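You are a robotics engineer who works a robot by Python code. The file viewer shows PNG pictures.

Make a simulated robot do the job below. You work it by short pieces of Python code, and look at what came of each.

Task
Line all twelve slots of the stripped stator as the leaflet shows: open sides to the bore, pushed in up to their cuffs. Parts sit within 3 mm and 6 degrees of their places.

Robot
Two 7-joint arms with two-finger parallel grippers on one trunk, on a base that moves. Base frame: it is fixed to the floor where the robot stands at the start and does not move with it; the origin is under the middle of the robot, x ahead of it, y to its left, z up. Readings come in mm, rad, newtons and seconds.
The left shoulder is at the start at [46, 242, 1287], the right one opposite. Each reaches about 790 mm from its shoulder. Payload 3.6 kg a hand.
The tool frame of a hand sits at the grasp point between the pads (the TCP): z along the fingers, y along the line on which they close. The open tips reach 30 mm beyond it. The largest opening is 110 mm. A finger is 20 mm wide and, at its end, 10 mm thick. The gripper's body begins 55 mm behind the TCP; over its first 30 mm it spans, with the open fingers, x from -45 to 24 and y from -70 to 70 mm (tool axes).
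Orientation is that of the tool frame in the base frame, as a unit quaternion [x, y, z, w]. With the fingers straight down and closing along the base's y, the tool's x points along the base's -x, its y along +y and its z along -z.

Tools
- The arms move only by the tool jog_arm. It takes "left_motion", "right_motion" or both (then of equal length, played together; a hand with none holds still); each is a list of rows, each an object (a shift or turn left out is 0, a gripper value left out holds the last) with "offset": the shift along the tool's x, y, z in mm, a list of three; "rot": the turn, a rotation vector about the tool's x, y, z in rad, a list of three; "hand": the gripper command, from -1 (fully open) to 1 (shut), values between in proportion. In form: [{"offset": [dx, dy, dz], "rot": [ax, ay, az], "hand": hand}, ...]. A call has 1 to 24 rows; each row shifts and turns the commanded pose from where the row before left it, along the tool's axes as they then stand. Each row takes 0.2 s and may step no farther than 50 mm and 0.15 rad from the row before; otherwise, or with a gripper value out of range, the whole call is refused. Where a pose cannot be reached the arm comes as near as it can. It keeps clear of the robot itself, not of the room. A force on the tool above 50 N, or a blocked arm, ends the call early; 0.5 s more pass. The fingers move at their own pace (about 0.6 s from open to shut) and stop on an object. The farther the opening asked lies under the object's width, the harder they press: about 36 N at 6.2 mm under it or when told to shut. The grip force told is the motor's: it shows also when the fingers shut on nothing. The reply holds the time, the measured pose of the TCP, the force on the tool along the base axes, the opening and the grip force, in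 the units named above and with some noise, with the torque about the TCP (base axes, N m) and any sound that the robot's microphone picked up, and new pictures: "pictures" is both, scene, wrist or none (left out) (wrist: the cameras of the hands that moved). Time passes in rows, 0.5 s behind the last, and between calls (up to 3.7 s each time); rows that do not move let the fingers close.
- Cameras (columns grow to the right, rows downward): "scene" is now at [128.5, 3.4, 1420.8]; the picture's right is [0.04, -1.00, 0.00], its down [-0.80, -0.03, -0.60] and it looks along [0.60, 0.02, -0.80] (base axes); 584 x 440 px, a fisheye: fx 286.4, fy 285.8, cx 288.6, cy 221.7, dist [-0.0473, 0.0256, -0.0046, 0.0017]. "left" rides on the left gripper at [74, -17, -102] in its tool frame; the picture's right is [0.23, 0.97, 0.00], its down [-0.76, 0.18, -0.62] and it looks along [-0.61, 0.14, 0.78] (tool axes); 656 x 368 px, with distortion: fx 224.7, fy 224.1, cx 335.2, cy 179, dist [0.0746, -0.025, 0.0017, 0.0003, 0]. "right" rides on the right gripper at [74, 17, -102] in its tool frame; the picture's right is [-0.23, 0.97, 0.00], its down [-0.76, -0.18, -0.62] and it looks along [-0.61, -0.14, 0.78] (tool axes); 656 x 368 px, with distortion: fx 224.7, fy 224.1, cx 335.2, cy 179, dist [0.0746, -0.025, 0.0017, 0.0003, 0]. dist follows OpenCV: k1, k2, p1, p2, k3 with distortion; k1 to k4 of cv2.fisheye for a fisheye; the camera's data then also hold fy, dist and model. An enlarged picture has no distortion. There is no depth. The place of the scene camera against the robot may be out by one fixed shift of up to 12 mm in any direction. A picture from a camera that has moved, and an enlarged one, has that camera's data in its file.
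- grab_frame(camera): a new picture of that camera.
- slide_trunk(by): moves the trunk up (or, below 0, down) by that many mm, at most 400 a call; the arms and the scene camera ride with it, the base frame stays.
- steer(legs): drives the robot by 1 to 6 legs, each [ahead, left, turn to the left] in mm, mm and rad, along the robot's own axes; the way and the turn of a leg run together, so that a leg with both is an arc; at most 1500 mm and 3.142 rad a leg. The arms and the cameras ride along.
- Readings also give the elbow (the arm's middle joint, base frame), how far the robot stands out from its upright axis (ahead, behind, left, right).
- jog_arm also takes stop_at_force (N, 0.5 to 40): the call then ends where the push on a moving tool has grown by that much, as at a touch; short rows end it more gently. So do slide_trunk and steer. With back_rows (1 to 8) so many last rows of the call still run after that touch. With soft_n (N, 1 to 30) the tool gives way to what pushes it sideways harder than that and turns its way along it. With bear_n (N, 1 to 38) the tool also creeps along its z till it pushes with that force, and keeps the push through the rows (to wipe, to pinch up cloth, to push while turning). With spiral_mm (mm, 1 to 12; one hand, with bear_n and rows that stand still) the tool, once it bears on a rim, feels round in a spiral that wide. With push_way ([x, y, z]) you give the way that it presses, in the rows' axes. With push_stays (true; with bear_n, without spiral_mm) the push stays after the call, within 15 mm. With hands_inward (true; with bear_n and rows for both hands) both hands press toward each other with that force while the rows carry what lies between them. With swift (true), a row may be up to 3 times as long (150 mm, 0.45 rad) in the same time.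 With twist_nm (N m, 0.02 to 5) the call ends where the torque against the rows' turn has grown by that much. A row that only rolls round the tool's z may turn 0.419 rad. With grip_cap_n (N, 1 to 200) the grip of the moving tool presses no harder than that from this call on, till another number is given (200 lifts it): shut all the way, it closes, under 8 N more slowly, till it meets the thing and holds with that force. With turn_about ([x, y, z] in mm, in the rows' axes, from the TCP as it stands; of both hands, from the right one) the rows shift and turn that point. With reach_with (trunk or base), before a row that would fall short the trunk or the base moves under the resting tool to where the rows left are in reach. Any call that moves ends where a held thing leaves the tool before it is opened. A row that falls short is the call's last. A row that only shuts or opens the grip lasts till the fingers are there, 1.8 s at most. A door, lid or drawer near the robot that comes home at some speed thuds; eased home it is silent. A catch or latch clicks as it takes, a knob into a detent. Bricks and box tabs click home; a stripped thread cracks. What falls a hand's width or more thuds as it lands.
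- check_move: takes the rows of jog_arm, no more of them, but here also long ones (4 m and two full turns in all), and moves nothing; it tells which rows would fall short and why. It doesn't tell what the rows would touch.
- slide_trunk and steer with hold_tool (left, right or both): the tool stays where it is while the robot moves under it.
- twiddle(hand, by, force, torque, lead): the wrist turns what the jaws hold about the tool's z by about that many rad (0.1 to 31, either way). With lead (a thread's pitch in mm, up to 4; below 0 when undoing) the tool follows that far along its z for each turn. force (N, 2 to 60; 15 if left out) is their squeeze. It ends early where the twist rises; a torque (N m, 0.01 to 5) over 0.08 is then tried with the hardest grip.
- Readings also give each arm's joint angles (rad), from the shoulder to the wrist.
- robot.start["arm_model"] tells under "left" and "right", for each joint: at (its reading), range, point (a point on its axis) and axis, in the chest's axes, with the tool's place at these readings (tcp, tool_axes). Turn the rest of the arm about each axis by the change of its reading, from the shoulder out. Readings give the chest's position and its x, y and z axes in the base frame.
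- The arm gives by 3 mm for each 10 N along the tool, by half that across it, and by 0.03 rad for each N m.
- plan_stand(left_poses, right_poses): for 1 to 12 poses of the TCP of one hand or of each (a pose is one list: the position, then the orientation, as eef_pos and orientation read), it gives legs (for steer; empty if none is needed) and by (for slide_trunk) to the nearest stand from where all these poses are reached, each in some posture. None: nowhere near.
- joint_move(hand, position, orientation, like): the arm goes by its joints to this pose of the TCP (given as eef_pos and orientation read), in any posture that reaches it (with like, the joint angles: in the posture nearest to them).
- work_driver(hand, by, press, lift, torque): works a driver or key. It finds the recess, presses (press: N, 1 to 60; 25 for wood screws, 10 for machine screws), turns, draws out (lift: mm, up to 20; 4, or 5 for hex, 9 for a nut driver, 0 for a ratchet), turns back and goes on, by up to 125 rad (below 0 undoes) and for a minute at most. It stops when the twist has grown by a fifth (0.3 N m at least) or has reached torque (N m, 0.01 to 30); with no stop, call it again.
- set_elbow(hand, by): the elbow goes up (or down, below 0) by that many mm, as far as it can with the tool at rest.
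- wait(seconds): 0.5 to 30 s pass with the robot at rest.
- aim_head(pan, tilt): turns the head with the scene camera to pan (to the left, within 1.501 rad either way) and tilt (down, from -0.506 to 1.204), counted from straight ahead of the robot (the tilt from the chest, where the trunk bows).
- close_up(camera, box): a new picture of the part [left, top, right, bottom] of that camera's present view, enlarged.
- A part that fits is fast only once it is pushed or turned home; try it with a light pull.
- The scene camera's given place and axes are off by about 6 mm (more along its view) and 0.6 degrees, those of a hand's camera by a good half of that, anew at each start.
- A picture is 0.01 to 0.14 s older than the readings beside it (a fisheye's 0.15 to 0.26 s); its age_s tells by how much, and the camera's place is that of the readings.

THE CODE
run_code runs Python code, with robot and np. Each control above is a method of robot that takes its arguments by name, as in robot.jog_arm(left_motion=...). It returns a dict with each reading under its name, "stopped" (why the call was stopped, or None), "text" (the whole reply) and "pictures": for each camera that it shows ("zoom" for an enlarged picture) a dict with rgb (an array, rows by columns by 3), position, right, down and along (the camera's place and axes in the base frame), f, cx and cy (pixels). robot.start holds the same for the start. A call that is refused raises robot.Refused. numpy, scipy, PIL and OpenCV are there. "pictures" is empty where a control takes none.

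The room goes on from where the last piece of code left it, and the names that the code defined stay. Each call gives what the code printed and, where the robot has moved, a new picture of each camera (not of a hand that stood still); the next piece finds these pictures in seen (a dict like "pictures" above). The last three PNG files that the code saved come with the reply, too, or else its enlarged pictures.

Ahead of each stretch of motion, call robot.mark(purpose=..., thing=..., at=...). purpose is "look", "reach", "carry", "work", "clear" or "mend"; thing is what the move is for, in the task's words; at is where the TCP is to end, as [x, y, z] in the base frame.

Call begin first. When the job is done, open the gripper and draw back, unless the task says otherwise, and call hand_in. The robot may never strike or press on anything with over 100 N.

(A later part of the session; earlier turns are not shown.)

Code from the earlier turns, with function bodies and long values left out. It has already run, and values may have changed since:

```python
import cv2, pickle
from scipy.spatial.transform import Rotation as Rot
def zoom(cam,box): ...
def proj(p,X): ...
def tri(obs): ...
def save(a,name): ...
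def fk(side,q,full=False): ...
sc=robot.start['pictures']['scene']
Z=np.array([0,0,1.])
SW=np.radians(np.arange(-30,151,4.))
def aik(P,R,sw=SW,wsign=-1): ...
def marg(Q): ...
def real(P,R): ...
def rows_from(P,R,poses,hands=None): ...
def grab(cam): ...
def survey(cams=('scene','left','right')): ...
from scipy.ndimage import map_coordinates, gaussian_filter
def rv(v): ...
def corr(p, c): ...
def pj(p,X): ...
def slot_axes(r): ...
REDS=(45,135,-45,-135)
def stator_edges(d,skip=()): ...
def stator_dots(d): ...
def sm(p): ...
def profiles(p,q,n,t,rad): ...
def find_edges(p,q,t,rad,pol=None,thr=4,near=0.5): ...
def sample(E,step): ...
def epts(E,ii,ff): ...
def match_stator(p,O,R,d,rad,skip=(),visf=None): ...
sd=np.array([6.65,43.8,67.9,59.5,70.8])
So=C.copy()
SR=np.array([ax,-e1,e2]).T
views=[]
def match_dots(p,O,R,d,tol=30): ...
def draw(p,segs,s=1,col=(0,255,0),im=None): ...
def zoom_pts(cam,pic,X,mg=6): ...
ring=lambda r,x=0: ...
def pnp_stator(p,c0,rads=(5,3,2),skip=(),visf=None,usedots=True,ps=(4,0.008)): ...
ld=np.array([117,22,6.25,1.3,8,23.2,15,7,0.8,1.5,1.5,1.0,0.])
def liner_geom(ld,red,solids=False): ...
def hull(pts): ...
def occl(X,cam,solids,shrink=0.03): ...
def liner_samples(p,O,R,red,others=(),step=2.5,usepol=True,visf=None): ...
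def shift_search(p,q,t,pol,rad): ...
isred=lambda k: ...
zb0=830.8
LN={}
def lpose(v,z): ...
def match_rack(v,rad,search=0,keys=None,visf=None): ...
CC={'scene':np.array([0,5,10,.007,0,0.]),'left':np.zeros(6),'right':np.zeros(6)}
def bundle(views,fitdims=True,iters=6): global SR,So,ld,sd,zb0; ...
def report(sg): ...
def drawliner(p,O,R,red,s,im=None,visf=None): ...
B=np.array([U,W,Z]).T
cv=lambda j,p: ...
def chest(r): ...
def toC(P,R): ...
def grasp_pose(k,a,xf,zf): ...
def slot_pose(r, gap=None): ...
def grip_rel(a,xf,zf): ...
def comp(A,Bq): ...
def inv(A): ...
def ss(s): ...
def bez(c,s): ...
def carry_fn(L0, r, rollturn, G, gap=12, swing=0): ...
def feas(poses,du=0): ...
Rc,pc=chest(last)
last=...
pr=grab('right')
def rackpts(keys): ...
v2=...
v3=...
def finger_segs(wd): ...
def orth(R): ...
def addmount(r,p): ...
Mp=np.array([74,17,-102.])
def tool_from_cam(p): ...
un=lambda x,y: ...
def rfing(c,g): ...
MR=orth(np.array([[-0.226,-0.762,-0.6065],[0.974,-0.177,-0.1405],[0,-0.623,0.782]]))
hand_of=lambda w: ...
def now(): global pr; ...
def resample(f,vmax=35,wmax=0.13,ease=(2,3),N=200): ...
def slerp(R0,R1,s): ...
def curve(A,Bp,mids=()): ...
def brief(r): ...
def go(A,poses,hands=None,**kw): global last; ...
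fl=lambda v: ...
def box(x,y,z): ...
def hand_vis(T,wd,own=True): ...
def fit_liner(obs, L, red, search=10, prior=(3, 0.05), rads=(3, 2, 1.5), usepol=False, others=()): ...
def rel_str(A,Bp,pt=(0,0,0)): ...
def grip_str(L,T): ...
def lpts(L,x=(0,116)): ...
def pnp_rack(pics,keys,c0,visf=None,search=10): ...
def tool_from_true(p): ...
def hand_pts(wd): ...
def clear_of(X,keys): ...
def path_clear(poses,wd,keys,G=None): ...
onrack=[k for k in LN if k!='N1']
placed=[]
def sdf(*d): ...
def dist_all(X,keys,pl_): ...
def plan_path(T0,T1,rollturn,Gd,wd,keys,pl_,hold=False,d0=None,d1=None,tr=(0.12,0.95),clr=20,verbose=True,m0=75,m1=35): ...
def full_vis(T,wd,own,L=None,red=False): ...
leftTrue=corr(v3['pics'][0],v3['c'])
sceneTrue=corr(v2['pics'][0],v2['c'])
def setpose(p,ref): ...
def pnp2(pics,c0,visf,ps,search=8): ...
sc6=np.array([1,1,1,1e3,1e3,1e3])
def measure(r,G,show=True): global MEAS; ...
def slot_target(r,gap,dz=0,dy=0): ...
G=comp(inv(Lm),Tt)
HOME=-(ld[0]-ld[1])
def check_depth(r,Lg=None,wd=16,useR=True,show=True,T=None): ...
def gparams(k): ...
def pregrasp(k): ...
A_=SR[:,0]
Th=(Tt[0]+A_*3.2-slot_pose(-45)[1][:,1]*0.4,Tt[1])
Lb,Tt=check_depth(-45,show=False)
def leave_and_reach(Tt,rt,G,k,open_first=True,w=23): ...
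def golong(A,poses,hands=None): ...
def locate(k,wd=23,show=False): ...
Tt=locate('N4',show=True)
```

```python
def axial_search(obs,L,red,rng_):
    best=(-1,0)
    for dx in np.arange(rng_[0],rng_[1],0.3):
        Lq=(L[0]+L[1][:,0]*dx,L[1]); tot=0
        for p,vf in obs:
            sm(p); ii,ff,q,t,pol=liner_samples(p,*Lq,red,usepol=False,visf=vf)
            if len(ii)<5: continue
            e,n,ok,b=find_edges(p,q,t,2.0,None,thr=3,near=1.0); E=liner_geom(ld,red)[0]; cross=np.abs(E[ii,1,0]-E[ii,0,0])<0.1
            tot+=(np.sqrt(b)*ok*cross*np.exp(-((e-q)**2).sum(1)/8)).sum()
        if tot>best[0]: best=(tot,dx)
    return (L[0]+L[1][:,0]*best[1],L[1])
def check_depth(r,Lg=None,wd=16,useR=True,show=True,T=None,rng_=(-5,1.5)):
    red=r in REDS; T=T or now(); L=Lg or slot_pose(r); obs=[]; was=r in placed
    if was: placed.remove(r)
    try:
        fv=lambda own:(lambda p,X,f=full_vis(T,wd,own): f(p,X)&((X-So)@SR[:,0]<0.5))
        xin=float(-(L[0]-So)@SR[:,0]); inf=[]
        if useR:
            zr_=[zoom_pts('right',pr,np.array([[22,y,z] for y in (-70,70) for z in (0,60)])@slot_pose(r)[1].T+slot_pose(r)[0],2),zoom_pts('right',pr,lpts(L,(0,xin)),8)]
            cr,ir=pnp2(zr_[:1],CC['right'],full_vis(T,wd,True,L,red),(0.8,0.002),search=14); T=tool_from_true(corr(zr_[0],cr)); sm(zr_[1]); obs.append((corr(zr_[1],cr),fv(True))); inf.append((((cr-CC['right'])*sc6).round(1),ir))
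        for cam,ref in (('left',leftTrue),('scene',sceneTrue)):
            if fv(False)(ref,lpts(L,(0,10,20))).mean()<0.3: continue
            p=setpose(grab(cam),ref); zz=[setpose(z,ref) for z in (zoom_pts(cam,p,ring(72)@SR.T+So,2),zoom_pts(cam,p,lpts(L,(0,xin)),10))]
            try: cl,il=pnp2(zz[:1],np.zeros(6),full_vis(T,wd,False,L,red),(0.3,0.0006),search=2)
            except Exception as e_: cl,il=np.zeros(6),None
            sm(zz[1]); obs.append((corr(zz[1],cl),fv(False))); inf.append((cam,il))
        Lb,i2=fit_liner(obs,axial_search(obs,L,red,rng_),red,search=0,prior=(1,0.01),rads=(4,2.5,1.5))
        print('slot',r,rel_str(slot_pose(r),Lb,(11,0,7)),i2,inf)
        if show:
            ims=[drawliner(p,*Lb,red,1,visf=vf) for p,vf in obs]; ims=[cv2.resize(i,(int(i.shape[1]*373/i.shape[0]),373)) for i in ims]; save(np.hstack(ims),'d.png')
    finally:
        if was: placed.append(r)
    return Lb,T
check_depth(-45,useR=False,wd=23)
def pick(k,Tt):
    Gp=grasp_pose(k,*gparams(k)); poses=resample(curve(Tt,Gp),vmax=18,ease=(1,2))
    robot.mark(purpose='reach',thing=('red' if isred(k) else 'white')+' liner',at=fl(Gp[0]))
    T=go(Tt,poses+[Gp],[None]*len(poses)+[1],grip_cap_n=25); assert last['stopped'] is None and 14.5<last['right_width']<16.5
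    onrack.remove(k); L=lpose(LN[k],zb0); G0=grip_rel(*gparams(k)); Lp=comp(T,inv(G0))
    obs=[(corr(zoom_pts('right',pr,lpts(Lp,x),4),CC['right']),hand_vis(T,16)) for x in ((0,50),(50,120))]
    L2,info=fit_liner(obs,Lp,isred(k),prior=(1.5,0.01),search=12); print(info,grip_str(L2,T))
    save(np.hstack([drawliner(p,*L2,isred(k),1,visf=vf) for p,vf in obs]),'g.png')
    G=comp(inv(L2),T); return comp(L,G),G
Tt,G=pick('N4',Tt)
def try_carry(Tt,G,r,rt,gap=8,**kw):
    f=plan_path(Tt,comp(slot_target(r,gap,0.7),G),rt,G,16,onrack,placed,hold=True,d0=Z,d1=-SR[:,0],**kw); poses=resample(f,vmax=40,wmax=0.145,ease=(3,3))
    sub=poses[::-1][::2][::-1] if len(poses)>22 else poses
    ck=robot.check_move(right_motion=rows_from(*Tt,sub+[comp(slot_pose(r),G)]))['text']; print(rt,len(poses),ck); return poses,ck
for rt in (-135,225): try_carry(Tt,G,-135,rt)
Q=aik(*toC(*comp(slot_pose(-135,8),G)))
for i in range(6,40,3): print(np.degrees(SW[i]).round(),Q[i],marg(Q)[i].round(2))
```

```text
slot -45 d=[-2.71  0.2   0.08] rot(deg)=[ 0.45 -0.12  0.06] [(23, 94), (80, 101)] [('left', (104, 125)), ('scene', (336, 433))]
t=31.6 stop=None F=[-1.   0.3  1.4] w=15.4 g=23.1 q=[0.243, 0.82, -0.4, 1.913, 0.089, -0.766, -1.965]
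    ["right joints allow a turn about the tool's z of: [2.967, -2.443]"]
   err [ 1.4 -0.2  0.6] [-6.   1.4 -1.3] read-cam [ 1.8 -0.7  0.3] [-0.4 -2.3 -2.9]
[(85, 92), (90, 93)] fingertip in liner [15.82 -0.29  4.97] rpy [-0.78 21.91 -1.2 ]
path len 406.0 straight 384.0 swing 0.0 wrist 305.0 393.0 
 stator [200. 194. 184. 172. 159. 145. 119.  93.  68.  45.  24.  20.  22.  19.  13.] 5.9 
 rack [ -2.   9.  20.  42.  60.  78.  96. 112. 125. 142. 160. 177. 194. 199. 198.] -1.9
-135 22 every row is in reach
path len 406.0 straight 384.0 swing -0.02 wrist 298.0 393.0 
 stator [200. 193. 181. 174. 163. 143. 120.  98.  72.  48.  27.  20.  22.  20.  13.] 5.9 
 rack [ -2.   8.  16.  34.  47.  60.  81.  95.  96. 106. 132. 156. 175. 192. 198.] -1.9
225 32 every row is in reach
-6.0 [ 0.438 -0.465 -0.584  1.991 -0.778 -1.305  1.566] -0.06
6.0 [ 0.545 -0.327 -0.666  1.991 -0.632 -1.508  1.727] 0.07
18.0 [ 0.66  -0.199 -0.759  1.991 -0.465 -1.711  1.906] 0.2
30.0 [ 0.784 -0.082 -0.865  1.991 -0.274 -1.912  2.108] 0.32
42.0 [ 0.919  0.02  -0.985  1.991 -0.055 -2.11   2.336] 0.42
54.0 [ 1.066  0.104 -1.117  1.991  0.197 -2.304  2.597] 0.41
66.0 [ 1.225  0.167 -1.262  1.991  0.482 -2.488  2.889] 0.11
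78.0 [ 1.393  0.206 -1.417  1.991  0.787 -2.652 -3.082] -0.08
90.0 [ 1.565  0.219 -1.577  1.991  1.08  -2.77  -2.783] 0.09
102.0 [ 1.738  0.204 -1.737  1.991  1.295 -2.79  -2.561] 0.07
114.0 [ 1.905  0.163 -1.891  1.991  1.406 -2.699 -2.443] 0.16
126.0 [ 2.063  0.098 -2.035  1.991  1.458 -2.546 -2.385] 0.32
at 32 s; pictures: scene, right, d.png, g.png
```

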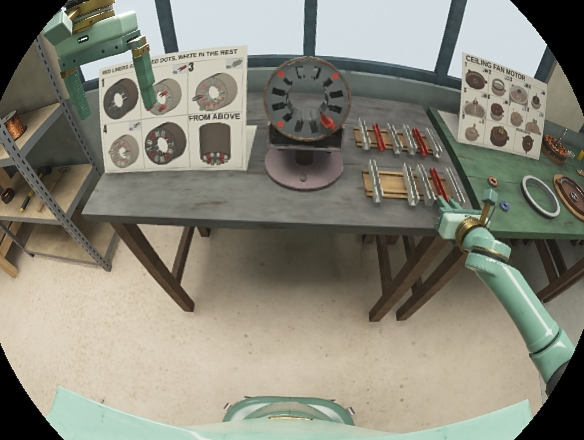

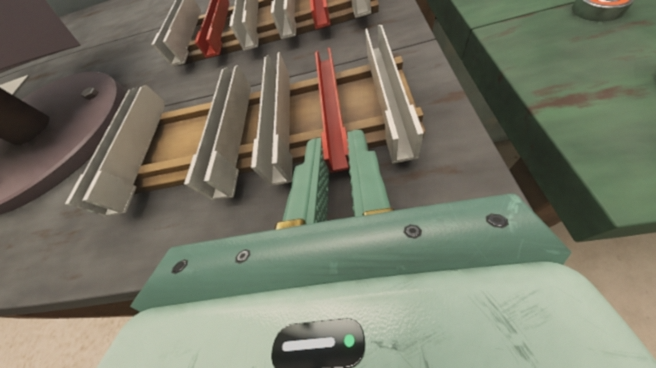

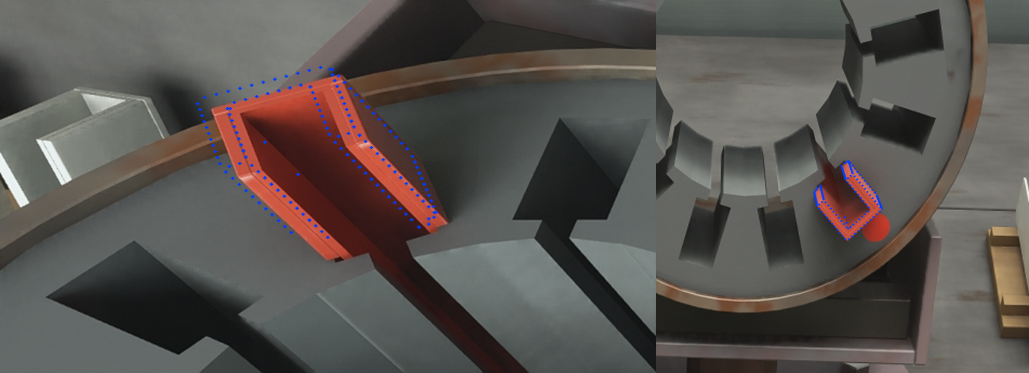

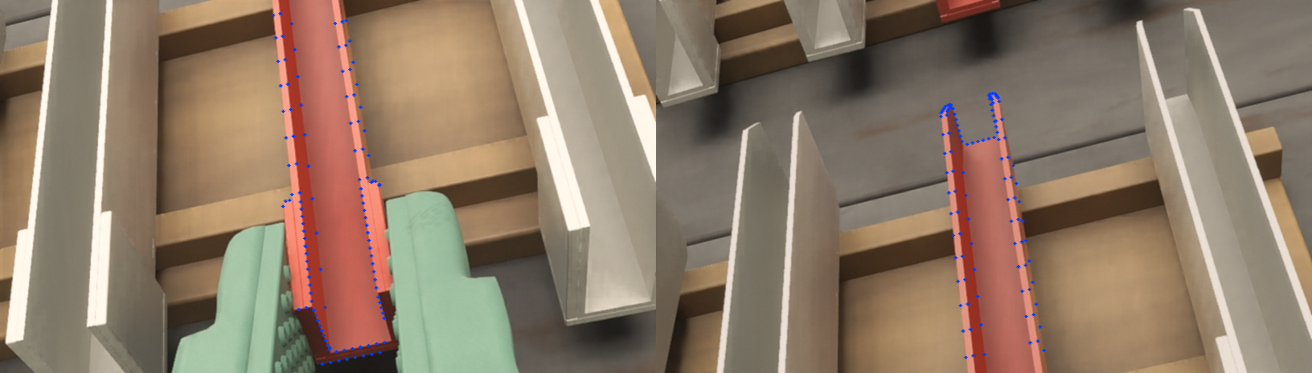

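```python
def carry(Tt,G,r,rt,gap=8,**kw):
    poses,ck=try_carry(Tt,G,r,rt,gap,**kw); assert ck.startswith('every')
    robot.mark(purpose='carry',thing=('red' if r in REDS else 'white')+' liner',at=fl(poses[-1][0]))
    return golong(Tt,poses)
T=carry(Tt,G,-135,-135,gap=9)
Lm,Tt=measure(-135,G)
```

```text
path len 406.0 straight 384.0 swing -0.0 wrist 306.0 393.0 
 stator [200. 194. 184. 172. 159. 145. 119.  94.  69.  45.  24.  20.  22.  20.  14.] 6.9 
 rack [ -2.   9.  20.  41.  59.  77.  95. 112. 125. 141. 159. 177. 194. 199. 199.] -1.9
-135 22 every row is in reach
t=36.6 stop=None F=[ 0.7 -0.3  0.2] w=15.3 g=22.8 q=[1.456, 0.236, -1.461, 2.026, 0.901, -2.695, -2.981]
    ["right joints allow a turn about the tool's z of: [4.538, -0.524]"]
   err [-2.8 -5.5  1.9] [ 8.2  2.6 14.4] read-cam [0.7 1.7 0.6] [-2.   1.7 -1.7]
pnp R [-1.8 -1.1 -2.4  0.4 -1.  -1.2] (278, 278) L [0.  0.2 0.1 0.1 0.3 0. ] (183, 222)
pred  d=[-12.3    3.71   0.96] rot(deg)=[ 0.17 -0.81 -0.47]
right d=[-11.83   2.93   0.69] rot(deg)=[ 0.05 -0.86 -0.91] [(67, 93), (64, 94)]
both  d=[-11.87   2.93   0.72] rot(deg)=[-0.03 -0.85 -0.91] [(65, 93), (64, 94), (18, 24)]
fingertip in liner [15.39 -0.26  5.29] rpy [-0.56 21.96 -0.69]
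at 37 s; pictures: scene, right, m.png
```

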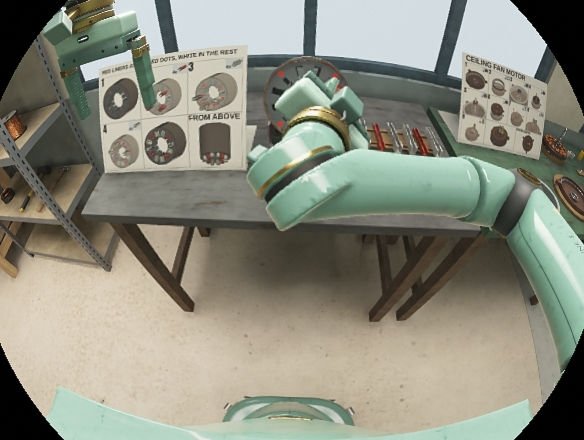

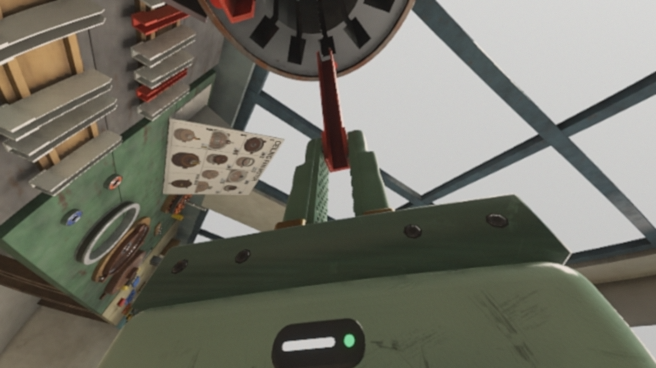

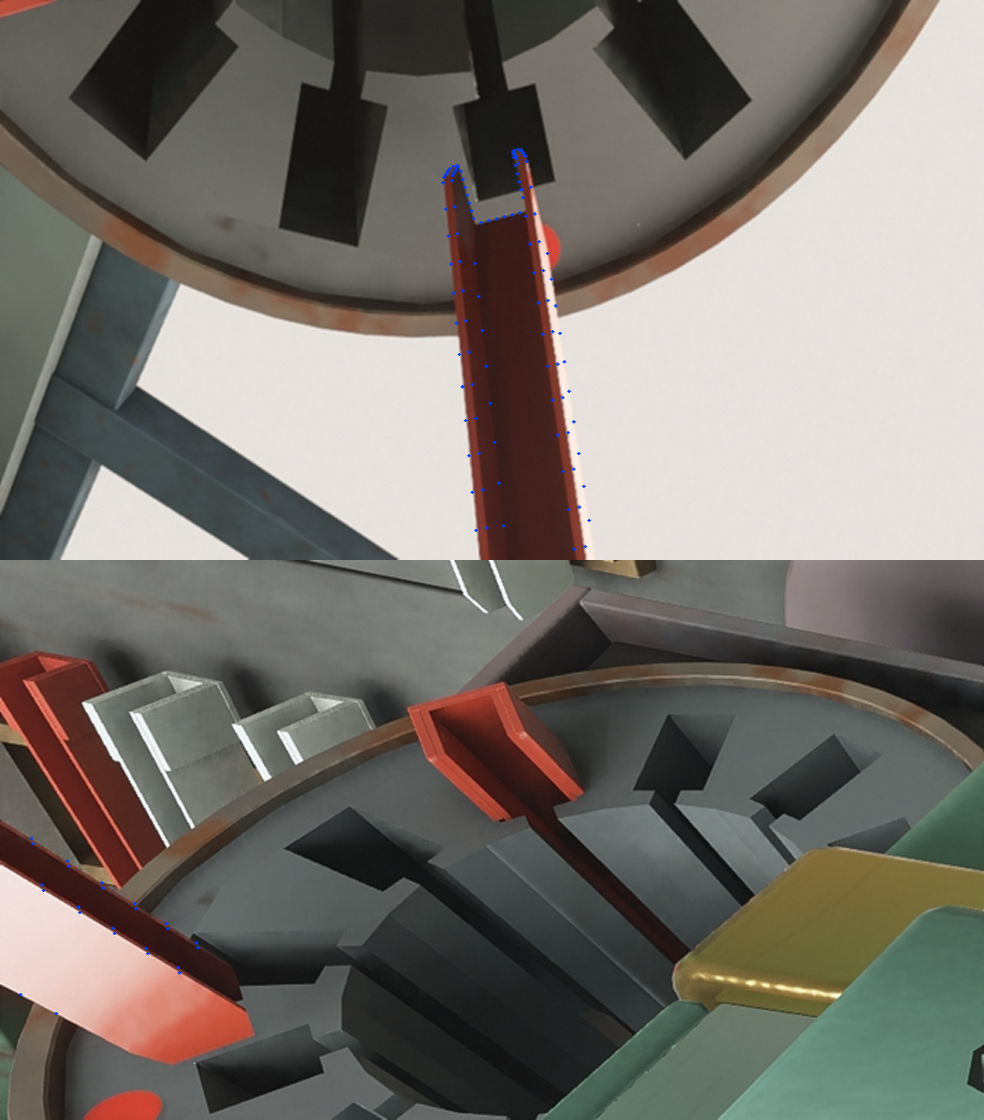

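```python
LPOLY=(np.array([(146,447),(204,393),(206,376),(243,342),(297,341),(388,246),(418,246),(460,208),(497,211),(497,277),(425,382),(900,460),(1312,460),(1312,736),(0,736),(181,510),(166,473)],np.float32)/2)
leftNative=setpose(grab('left'),leftTrue)
def LEFTV(p,X):
    if np.linalg.norm(p['position']-leftTrue['position'])>30: return np.ones(len(X),bool)
    return np.array([cv2.pointPolygonTest(LPOLY,(float(a),float(b)),False)<0 for a,b in proj(leftNative,X)],bool)
def elbW(q): return Rc@fk('right',q,True)[2][3]+pc
Q=aik(*toC(*Tt)); Q2=aik(*toC(*comp(slot_pose(-135),G)))
for i in range(27,42,2): print(np.degrees(SW[i]).round(),Q[i,4:],Q2[i,4:],elbW(Q[i])@B)
print(np.array(last['right_elbow'])@B)
robot.mark(purpose='carry',thing='red liner',at=fl(Tt[0]))
last=robot.set_elbow(hand='right',by=140); print(brief(last),last['right_elbow'])
Lm,Tt=measure(-135,G)
```

```text
78.0 [ 0.8   -2.66  -3.069] [ 0.384 -2.039  2.887] [ 222.351 -280.467 1051.372]
86.0 [ 1.    -2.747 -2.862] [ 0.508 -2.077  3.01 ] [ 231.428 -283.603 1083.228]
94.0 [ 1.175 -2.798 -2.68 ] [ 0.626 -2.1    3.128] [ 237.521 -283.286 1115.937]
102.0 [ 1.304 -2.797 -2.543] [ 0.736 -2.106 -3.046] [ 240.511 -279.523 1148.862]
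110.0 [ 1.384 -2.744 -2.455] [ 0.835 -2.096 -2.947] [ 240.34  -272.387 1181.36 ]
118.0 [ 1.43  -2.656 -2.401] [ 0.924 -2.068 -2.859] [ 237.01  -262.017 1212.801]
126.0 [ 1.457 -2.548 -2.367] [ 1.003 -2.025 -2.781] [ 230.589 -248.614 1242.571]
134.0 [ 1.474 -2.43  -2.342] [ 1.071 -1.969 -2.713] [ 221.199 -232.441 1270.091]
[ 227.514 -280.296 1071.7  ]
t=37.9 stop=None F=[ 0.7  0.6 -0.4] w=15.3 g=22.6 q=[1.95, 0.171, -1.922, 2.023, 1.412, -2.655, -2.429] [319.7, -150.6, 1205.2]
pnp R [-0.7 -1.9 -1.8 -0.3  0.6 -3. ] (292, 292) L [ 0.3 -0.1 -0.4  0.3 -0.   0.4] (386, 436)
pred  d=[-13.43   2.95   1.62] rot(deg)=[ 0.23 -0.73 -0.52]
right d=[-13.     2.12   1.51] rot(deg)=[ 0.03 -0.79 -0.97] [(64, 93), (64, 94)]
both  d=[-12.98   2.11   1.6 ] rot(deg)=[-0.08 -0.84 -0.98] [(63, 93), (66, 94), (43, 58)]
fingertip in liner [15.37 -0.23  5.19] rpy [-0.45 22.03 -0.63]
at 38 s; pictures: scene, m.png
```

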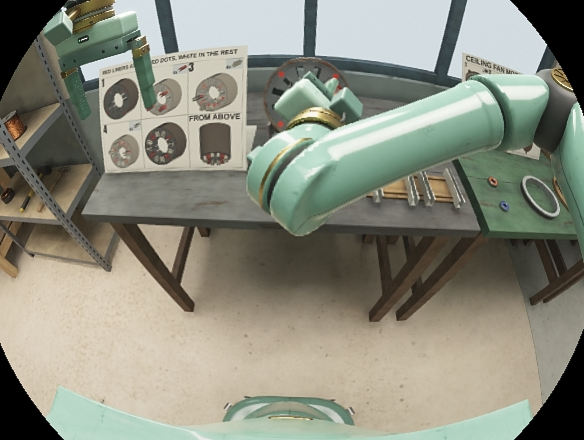

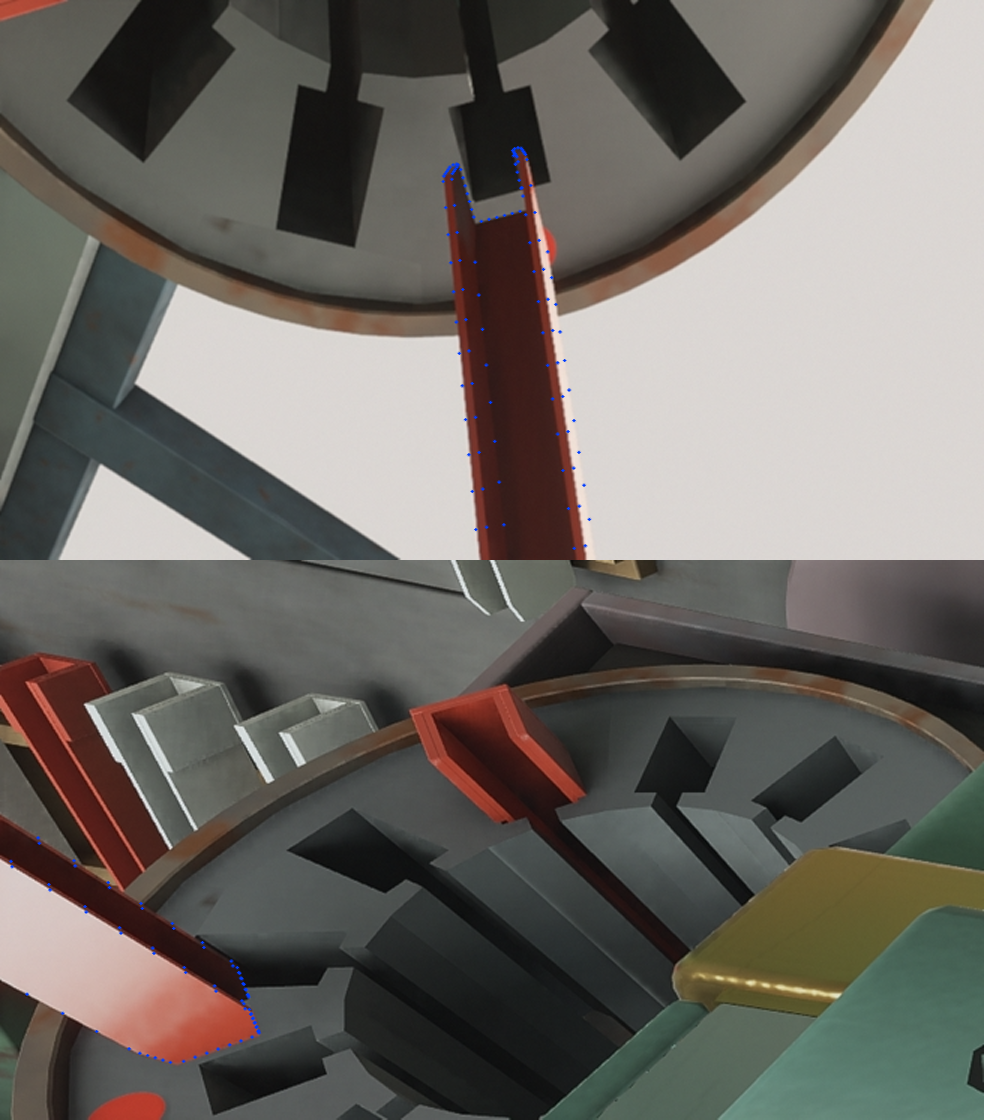

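```python
def tip_err(r,Lm):
    H=ld[6] if r in REDS else ld[5]; O,R=comp(inv(slot_pose(r,0)),Lm); t=np.array([ld[0],0,H/2]); return O+R@t-t,np.degrees(Rot.from_matrix(R).as_rotvec())
def to_mouth(r,Lm,Tt):
    G=comp(inv(Lm),Tt); g0=-tip_err(r,Lm)[0][0]
    T1=comp(slot_target(r,(g0+2.5)/2,0.7),G); T2=comp(slot_target(r,2.5,0.7),G)
    robot.mark(purpose='carry',thing=('red' if r in REDS else 'white')+' liner',at=fl(T2[0]))
    go(Tt,[T1,T2],stop_at_force=5); return measure(r,G)
def insert(r,Lm,Tt,depth=None):
    G=comp(inv(Lm),Tt); e,rot=tip_err(r,Lm); assert abs(e[1])<0.75 and -0.5<e[2]<2.2 and abs(rot[0])<1,(e,rot)
    steps=[(0,0.7),(-3,0.5),(-8,0),(-30,0)]
    steps+=[(-60,0),(HOME+4,0),(HOME+1,0),(HOME-1.2,0)] if depth is None else [(-depth+3,0),(-depth,0)]
    poses=[comp(slot_target(r,g,dz),G) for g,dz in steps]
    ck=robot.check_move(right_motion=rows_from(*Tt,poses))['text']; assert ck.startswith('every'),ck
    robot.mark(purpose='work',thing='push '+('red' if r in REDS else 'white')+' liner into its slot',at=fl(poses[-1][0]))
    T=go(Tt,poses,stop_at_force=9); print('force in slot axes',np.array(last['right_force'])@slot_pose(r)[1],rel_str(slot_pose(r),comp(T,inv(G))))
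    return T,G
Lm,Tt=to_mouth(-135,Lm,Tt)
T,G=insert(-135,Lm,Tt)
Lb,Tt=check_depth(-135,rng_=(-1.2,0.6))
```

```text
t=39.1 stop=None F=[-0.9  0.  -0.1] w=15.3 g=23.0 q=[1.998, 0.129, -1.97, 1.962, 1.405, -2.566, -2.457]
    ["right joints allow a turn about the tool's z of: [6.283, -0.524]"]
   err [ 0.7 -0.8  1.7] [ 1.   1.2 -2.3] read-cam [ 1.5 -1.   1. ] [-0.4 -0.5  0.6]
pnp R [-1.5 -1.6 -0.9 -0.2  0.1 -1.1] (274, 274) L [ 0.2  0.1 -0.2  0.1  0.   0. ] (372, 409)
pred  d=[-1.33  0.72  0.64] rot(deg)=[0.06 0.03 0.18]
right d=[-1.24  0.72  0.57] rot(deg)=[ 0.23 -0.02  0.14] [(72, 93), (71, 94)]
both  d=[-1.26  0.71  0.64] rot(deg)=[ 0.08 -0.04  0.15] [(67, 93), (71, 94), (49, 66)]
fingertip in liner [15.29 -0.26  5.32] rpy [-0.47 22.1  -0.61]
t=43.7 stop=None F=[-4.2 -1.6 -3.5] w=15.3 g=23.3 q=[1.955, 0.089, -2.082, 1.621, 0.997, -2.018, -2.815]
    ["right joints allow a turn about the tool's z of: [6.283, -0.349]"]
   err [ 0.2 -2.5  3.3] [2.9 7.  7.9] read-cam [1.1 2.3 1.7] [-2.1 -0.4  2.4]
force in slot axes [-3.019  3.284  3.543] d=[ 0.41 -0.48 -3.81] rot(deg)=[ 0.   -0.63 -0.06]
slot -135 d=[-1.43 -0.07  0.76] rot(deg)=[ 0.17 -1.79 -1.96] [(14, 54)] [(array([-0.5, -1.1, -2.9, -1.6,  0. , -0.3]), (214, 214))]
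at 44 s; pictures: scene, right, m.png, d.png
```

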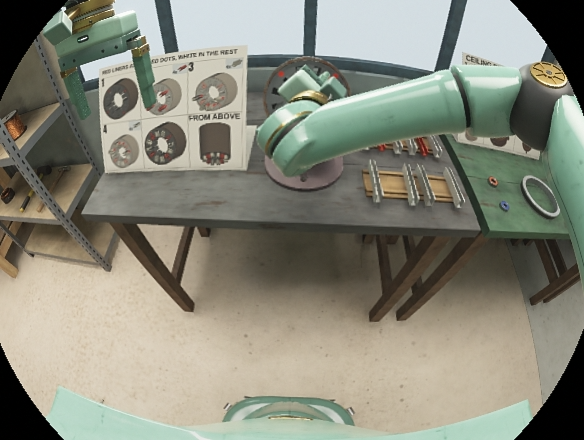

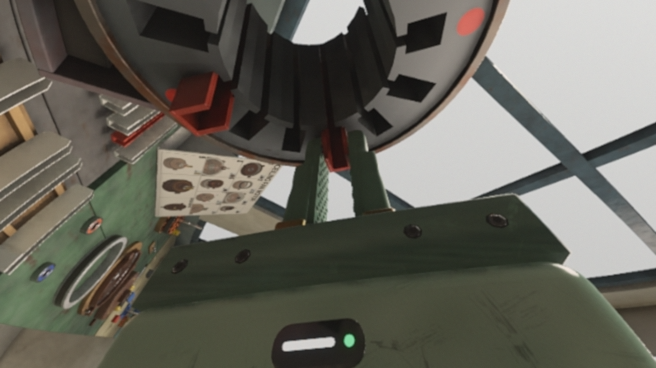

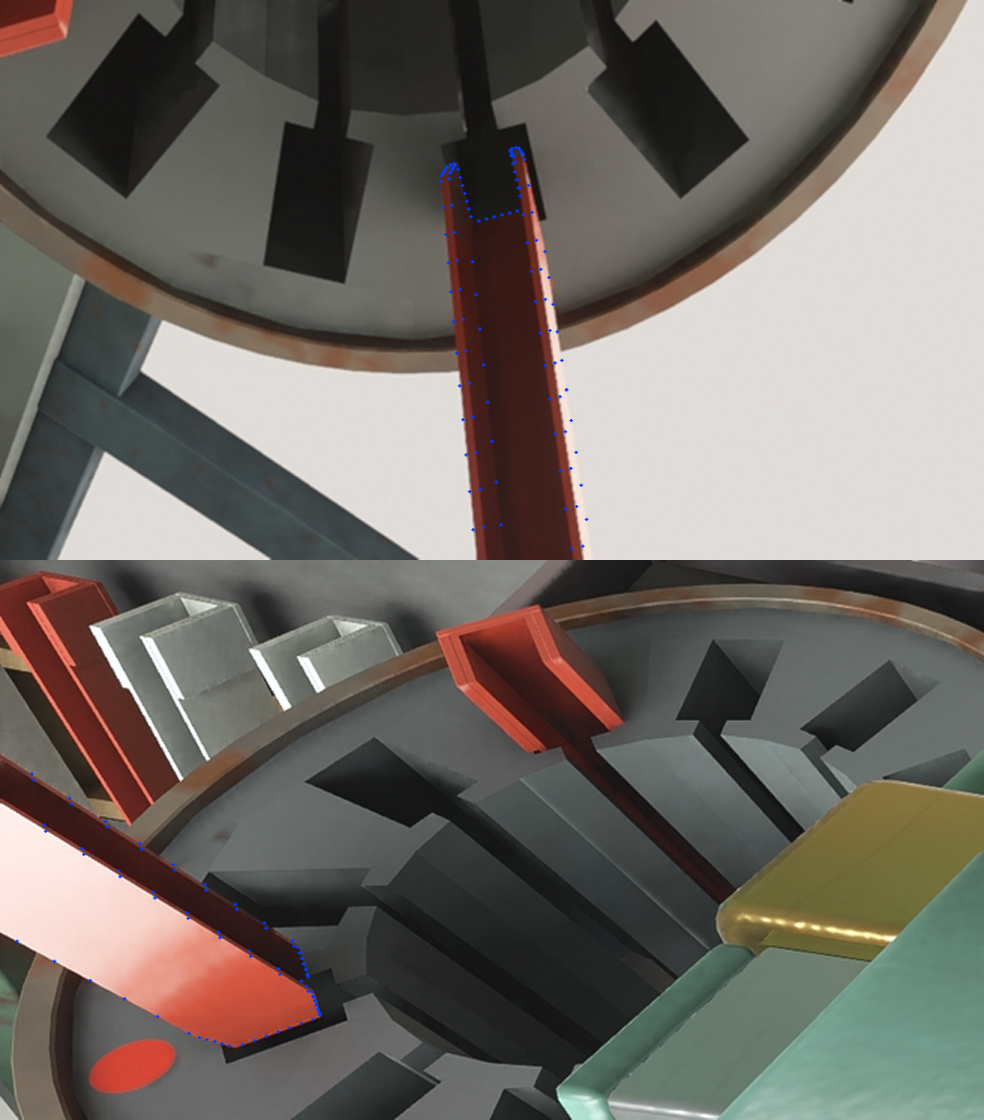

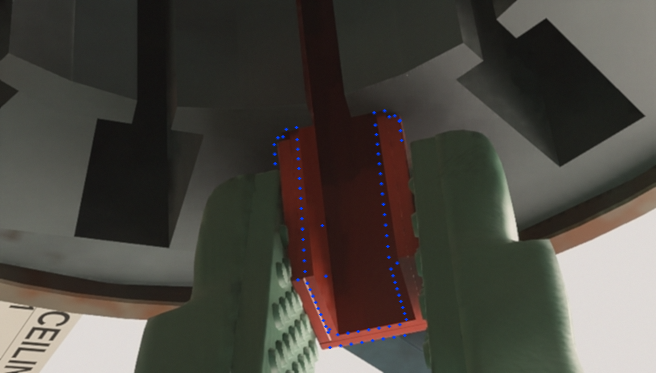

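```python
print(rel_str(slot_pose(-135),comp(Tt,inv(G)),(11,0,7)))
def tool_pnp(r,L,wd=16):
    T=now(); O,R=slot_pose(r); red=r in REDS
    zz=[zoom_pts('right',pr,np.array([[22,y,z] for y in ys for z in (-5,60)])@R.T+O,2) for ys in ((-70,0),(0,70))]
    cr,ir=pnp2(zz,CC['right']+[-0.5,-0.8,-1,0,0,0],full_vis(T,wd,True,L,red),(1.5,0.002),search=22); print('pnp',((cr-CC['right'])*sc6).round(1),ir)
    return tool_from_true(corr(zz[0],cr)),cr
Tt,cr=tool_pnp(-135,slot_pose(-135)); print(rel_str(slot_pose(-135),comp(Tt,inv(G)),(11,0,7)))
z=corr(zoom_pts('right',pr,lpts(slot_pose(-135),(0,22)),4),cr); z['rgb']=(255*(z['rgb']/255)**0.55).astype(np.uint8)
im=draw(z,stator_edges(sd)[0]@SR.T+So,2); save(drawliner(z,*comp(Tt,inv(G)),True,2,im,visf=lambda p,X:(X-So)@SR[:,0]<0),'o1.png')
```

```text
d=[-0.34 -0.58 -0.74] rot(deg)=[-0.   -0.54 -0.02]
pnp [-0.4 -1.  -2.9 -0.6 -0.2 -0.3] (215, 215)
d=[-0.29 -0.56 -0.73] rot(deg)=[ 0.01 -0.6  -0.03]
at 44 s; pictures: o1.png
```

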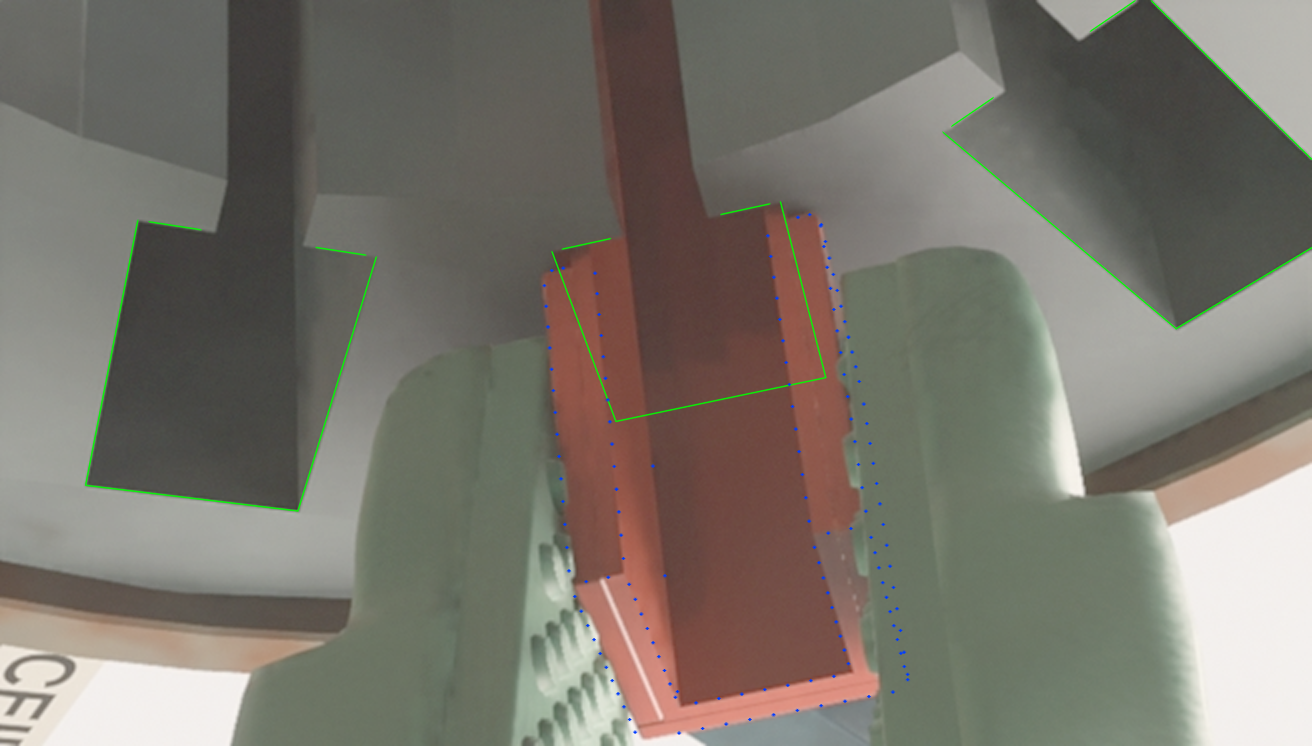

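```python
placed.append(-135)
Tq=pregrasp('N4')[0]; pq=dict(pr); pq['position']=Tq[0]+Tq[1]@Mp; pq['right'],pq['down'],pq['along']=(Tq[1]@MR).T
X,res=tri([(pq,(556,212)),(corr(sc,views[0]['c']),(403,240))]); print('green corner',X@B,res)
T=leave_and_reach(Tt,-135,G,'F1',w=25)
def locate(k,wd=25,show=False):
    T=now(); L=lpose(LN[k],zb0); nb=[j for j in onrack if j[0]==k[0]]
    z0=zoom_pts('right',pr,lpts(L)); c,md,n_=pnp_rack([z0],nb,CC['right'],hand_vis(T,wd),search=16); Tt=tool_from_true(corr(z0,c))
    print('locate',k,((c-CC['right'])*sc6).round(1),md,n_,grip_str(L,Tt)); assert md<0.3
    if show: save(drawliner(corr(z0,c),*L,isred(k),1,visf=hand_vis(Tt,wd)),'l.png')
    return Tt
Tt=locate('F1',show=True)
print(path_clear([grasp_pose('F1',*gparams('F1'))],25,[k for k in onrack if k!='F1']))
pl=grab('left'); save(pl['rgb'],'o1.png')
```

```text
green corner [ 351.871 -432.439  865.934] [0.316 0.316]
path len 325.0 straight 260.0 swing 0.02 wrist 407.0 523.0 
 stator [ 1.  5. 15. 16. 20. 24. 21. 37. 42. 37. 24. 20. 27. 37. 45.] 1.2 
 rack [146. 152. 152. 147. 144. 138. 132. 126. 111. 102.  88.  74.  59.  48.  33.] 18.9
22 every row is in reach
t=45.1 stop=None F=[-0.4 -0.6  0.3] w=25.6 g=0.0 q=[1.955, 0.089, -2.079, 1.623, 1.0, -2.019, -2.815]
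    ["right joints allow a turn about the tool's z of: [6.283, -0.349]"]
   err [ 0.9 -0.1  3.5] [ 0.4 -1.1 -0.1] read-cam [ 0.8  0.6 -0.9] [1.3 2.  1. ]
t=50.0 stop=None F=[-0.5  0.3  1.5] w=25.6 g=0.1 q=[1.47, 0.529, -1.515, 1.218, 0.997, -1.023, -1.869]
    ["right joints allow a turn about the tool's z of: [6.109, -1.571]"]
   err [ 3.  -1.6  2.7] [-4.  -5.3 -3.3] read-cam [1.2 1.  1.2] [-2.1 -0.1 -0.2]
locate F1 [-0.5 -0.6 -0.5 -1.1 -1.  -1. ] 0.09 499 fingertip in liner [-3.91 -1.19 39.48] rpy [-0.24 44.74 -0.29]
{'stator': (51.5, 0), 'cradle': (39.7, 0), 'table': (12.0, 0), 'liners': (7.5, 0)}
at 50 s; pictures: scene, right, l.png, o1.png
```

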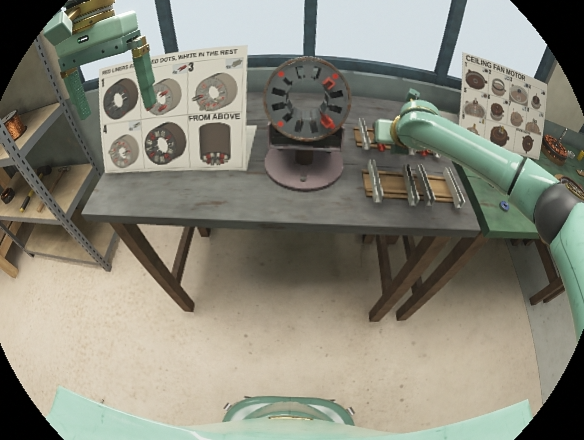

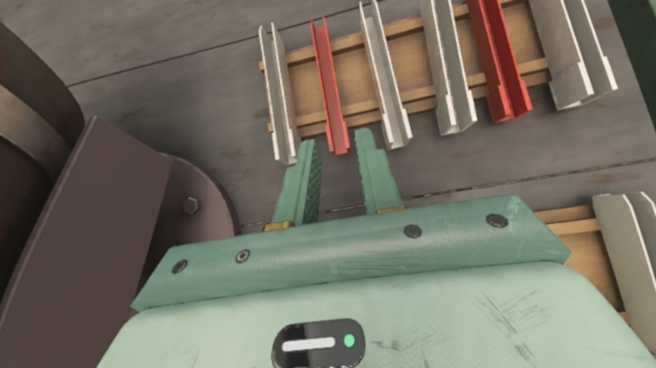

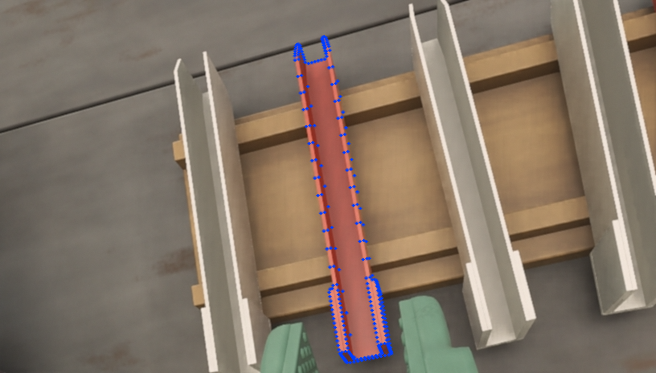

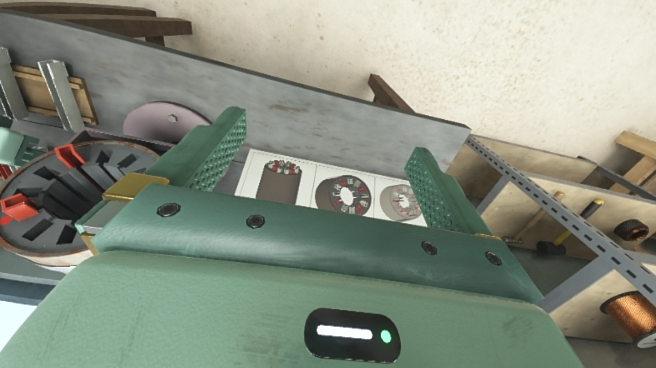

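```python
def gparams(k):
    if k[0]=='N': return (22,15,5.5 if isred(k) else 8)
    return (45,11.5,6) if isred(k) else (33,14,6)
zg=corr(zoom('right',[540,0,656,130]),CC['right'])
Tt,G=pick('F1',Tt)
poses,ck=try_carry(Tt,G,45,45,gap=9,clr=24)
for p_ in poses: print((p_[0]@B).round(),end=' ')
```

```text
t=52.2 stop=None F=[ 0.4 -0.9  0.4] w=15.4 g=22.9 q=[1.426, 0.447, -1.522, 1.037, 0.97, -0.895, -1.955]
    ["right joints allow a turn about the tool's z of: [6.283, -1.222]"]
   err [-0.1 -1.5 -1. ] [ 1.3 -1.8 -0.4] read-cam [1.2 1.8 2.2] [-2.8 -0.1 -1.8]
[(74, 86), (72, 74)] fingertip in liner [11.91 -0.26  5.16] rpy [-1.08 44.95 -1.56]
path len 487.0 straight 373.0 swing -0.06 wrist 319.0 550.0 
 stator [45. 42. 38. 33. 39. 65. 59. 41. 23. 30. 25. 27. 26. 30. 16.] 5.9 
 rack [ -2.  15.  33.  51.  72.  93. 106. 120. 134. 150. 167. 175. 171. 166. 160.] -1.9
45 15 every row is in reach
[ 586. -208.  869.] [ 578. -207.  886.] [ 558. -203.  908.] [ 527. -196.  933.] [ 495. -188.  954.] [ 462. -178.  975.] [ 430. -165.  994.] [ 398. -149. 1013.] [ 369. -128. 1030.] [ 345. -101. 1045.] [ 332.  -65. 1055.] [ 335.  -26. 1056.] [ 348.    0. 1051.] [ 362.   13. 1046.] [ 371.   16. 1042.]
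at 52 s; pictures: scene, right, g.png
```

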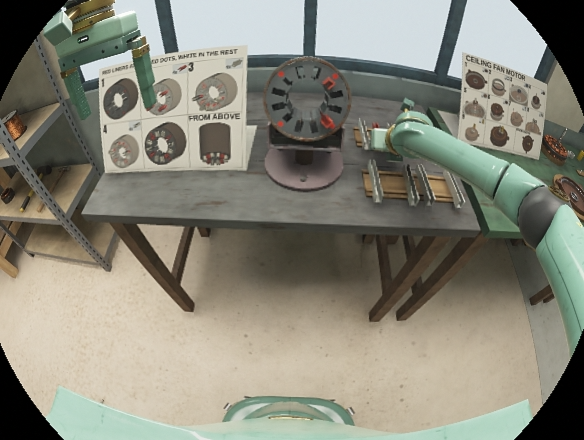

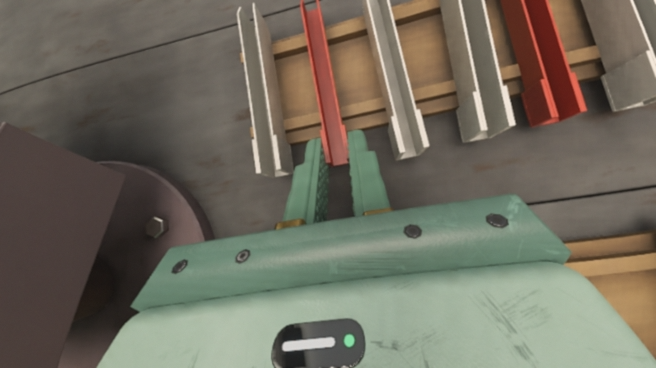

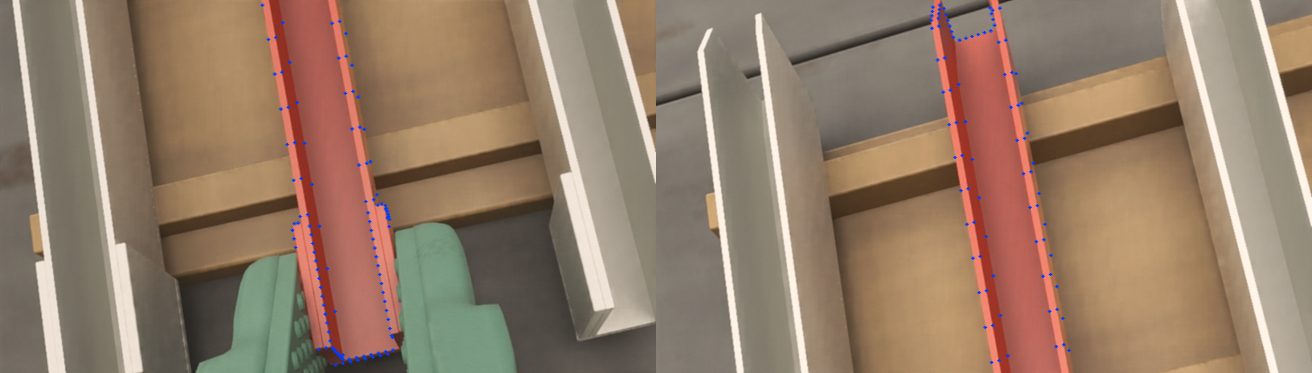

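```python
T=carry(Tt,G,45,45,gap=8,clr=24,verbose=False)
# calibrate rim circles from stored views
rimv=[corr(v['pics'][0],v['c']) for v in (views[0],views[1],views[2],views[6],views[7],v2,v3)]+[corr(MEAS['zr'][0],MEAS['cr'])]
TH=np.linspace(0,2*np.pi,240,endpoint=False)
def rim_pts(r,x): return np.c_[x+0*TH,r*np.cos(TH),r*np.sin(TH)]@SR.T+So
RT=np.c_[0*TH,-np.sin(TH),np.cos(TH)]@SR.T
rs=np.arange(76,87,0.1); xs=np.arange(-8,3,0.1); Sc=np.zeros((len(xs),len(rs)))
for p in rimv:
    im=sm(p); gm=np.sqrt((np.gradient(im,axis=1)**2+np.gradient(im,axis=2)**2).sum(0))**0.5
    for i,x in enumerate(xs):
        X=np.vstack([rim_pts(r,x)[::3] for r in rs]); q=pj(p,X); Sc[i]+=map_coordinates(gm,[q[:,1],q[:,0]],order=1).reshape(len(rs),-1).mean(1)
from scipy.ndimage import maximum_filter
for i,j in sorted(zip(*np.where(Sc==maximum_filter(Sc,9))),key=lambda a:-Sc[a])[:6]: print(xs[i].round(1),rs[j].round(1),Sc[i,j].round(1))
save(cv2.resize(((Sc-Sc.min())/np.ptp(Sc)*255),None,fx=4,fy=4),'o1.png'); save(grab('left')['rgb'],'o2.png')
```

```text
45 15 every row is in reach
t=55.6 stop=None F=[0.  0.1 0. ] w=15.3 g=22.3 q=[1.604, 0.485, -1.319, 1.96, 1.436, -1.398, -0.791]
    ["right joints allow a turn about the tool's z of: [3.84, -2.269]"]
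   err [-3.2 -5.1  1.7] [11.6 -1.6  8.9] read-cam [0.  1.2 1.1] [-1.2 -0.4 -0.9]
-2.9 82.7 34.1
-2.3 78.0 32.9
0.9 78.4 24.2
-0.1 77.4 23.4
-7.7 77.1 19.9
2.9 84.3 19.8
at 56 s; pictures: scene, right, o1.png, o2.png
```

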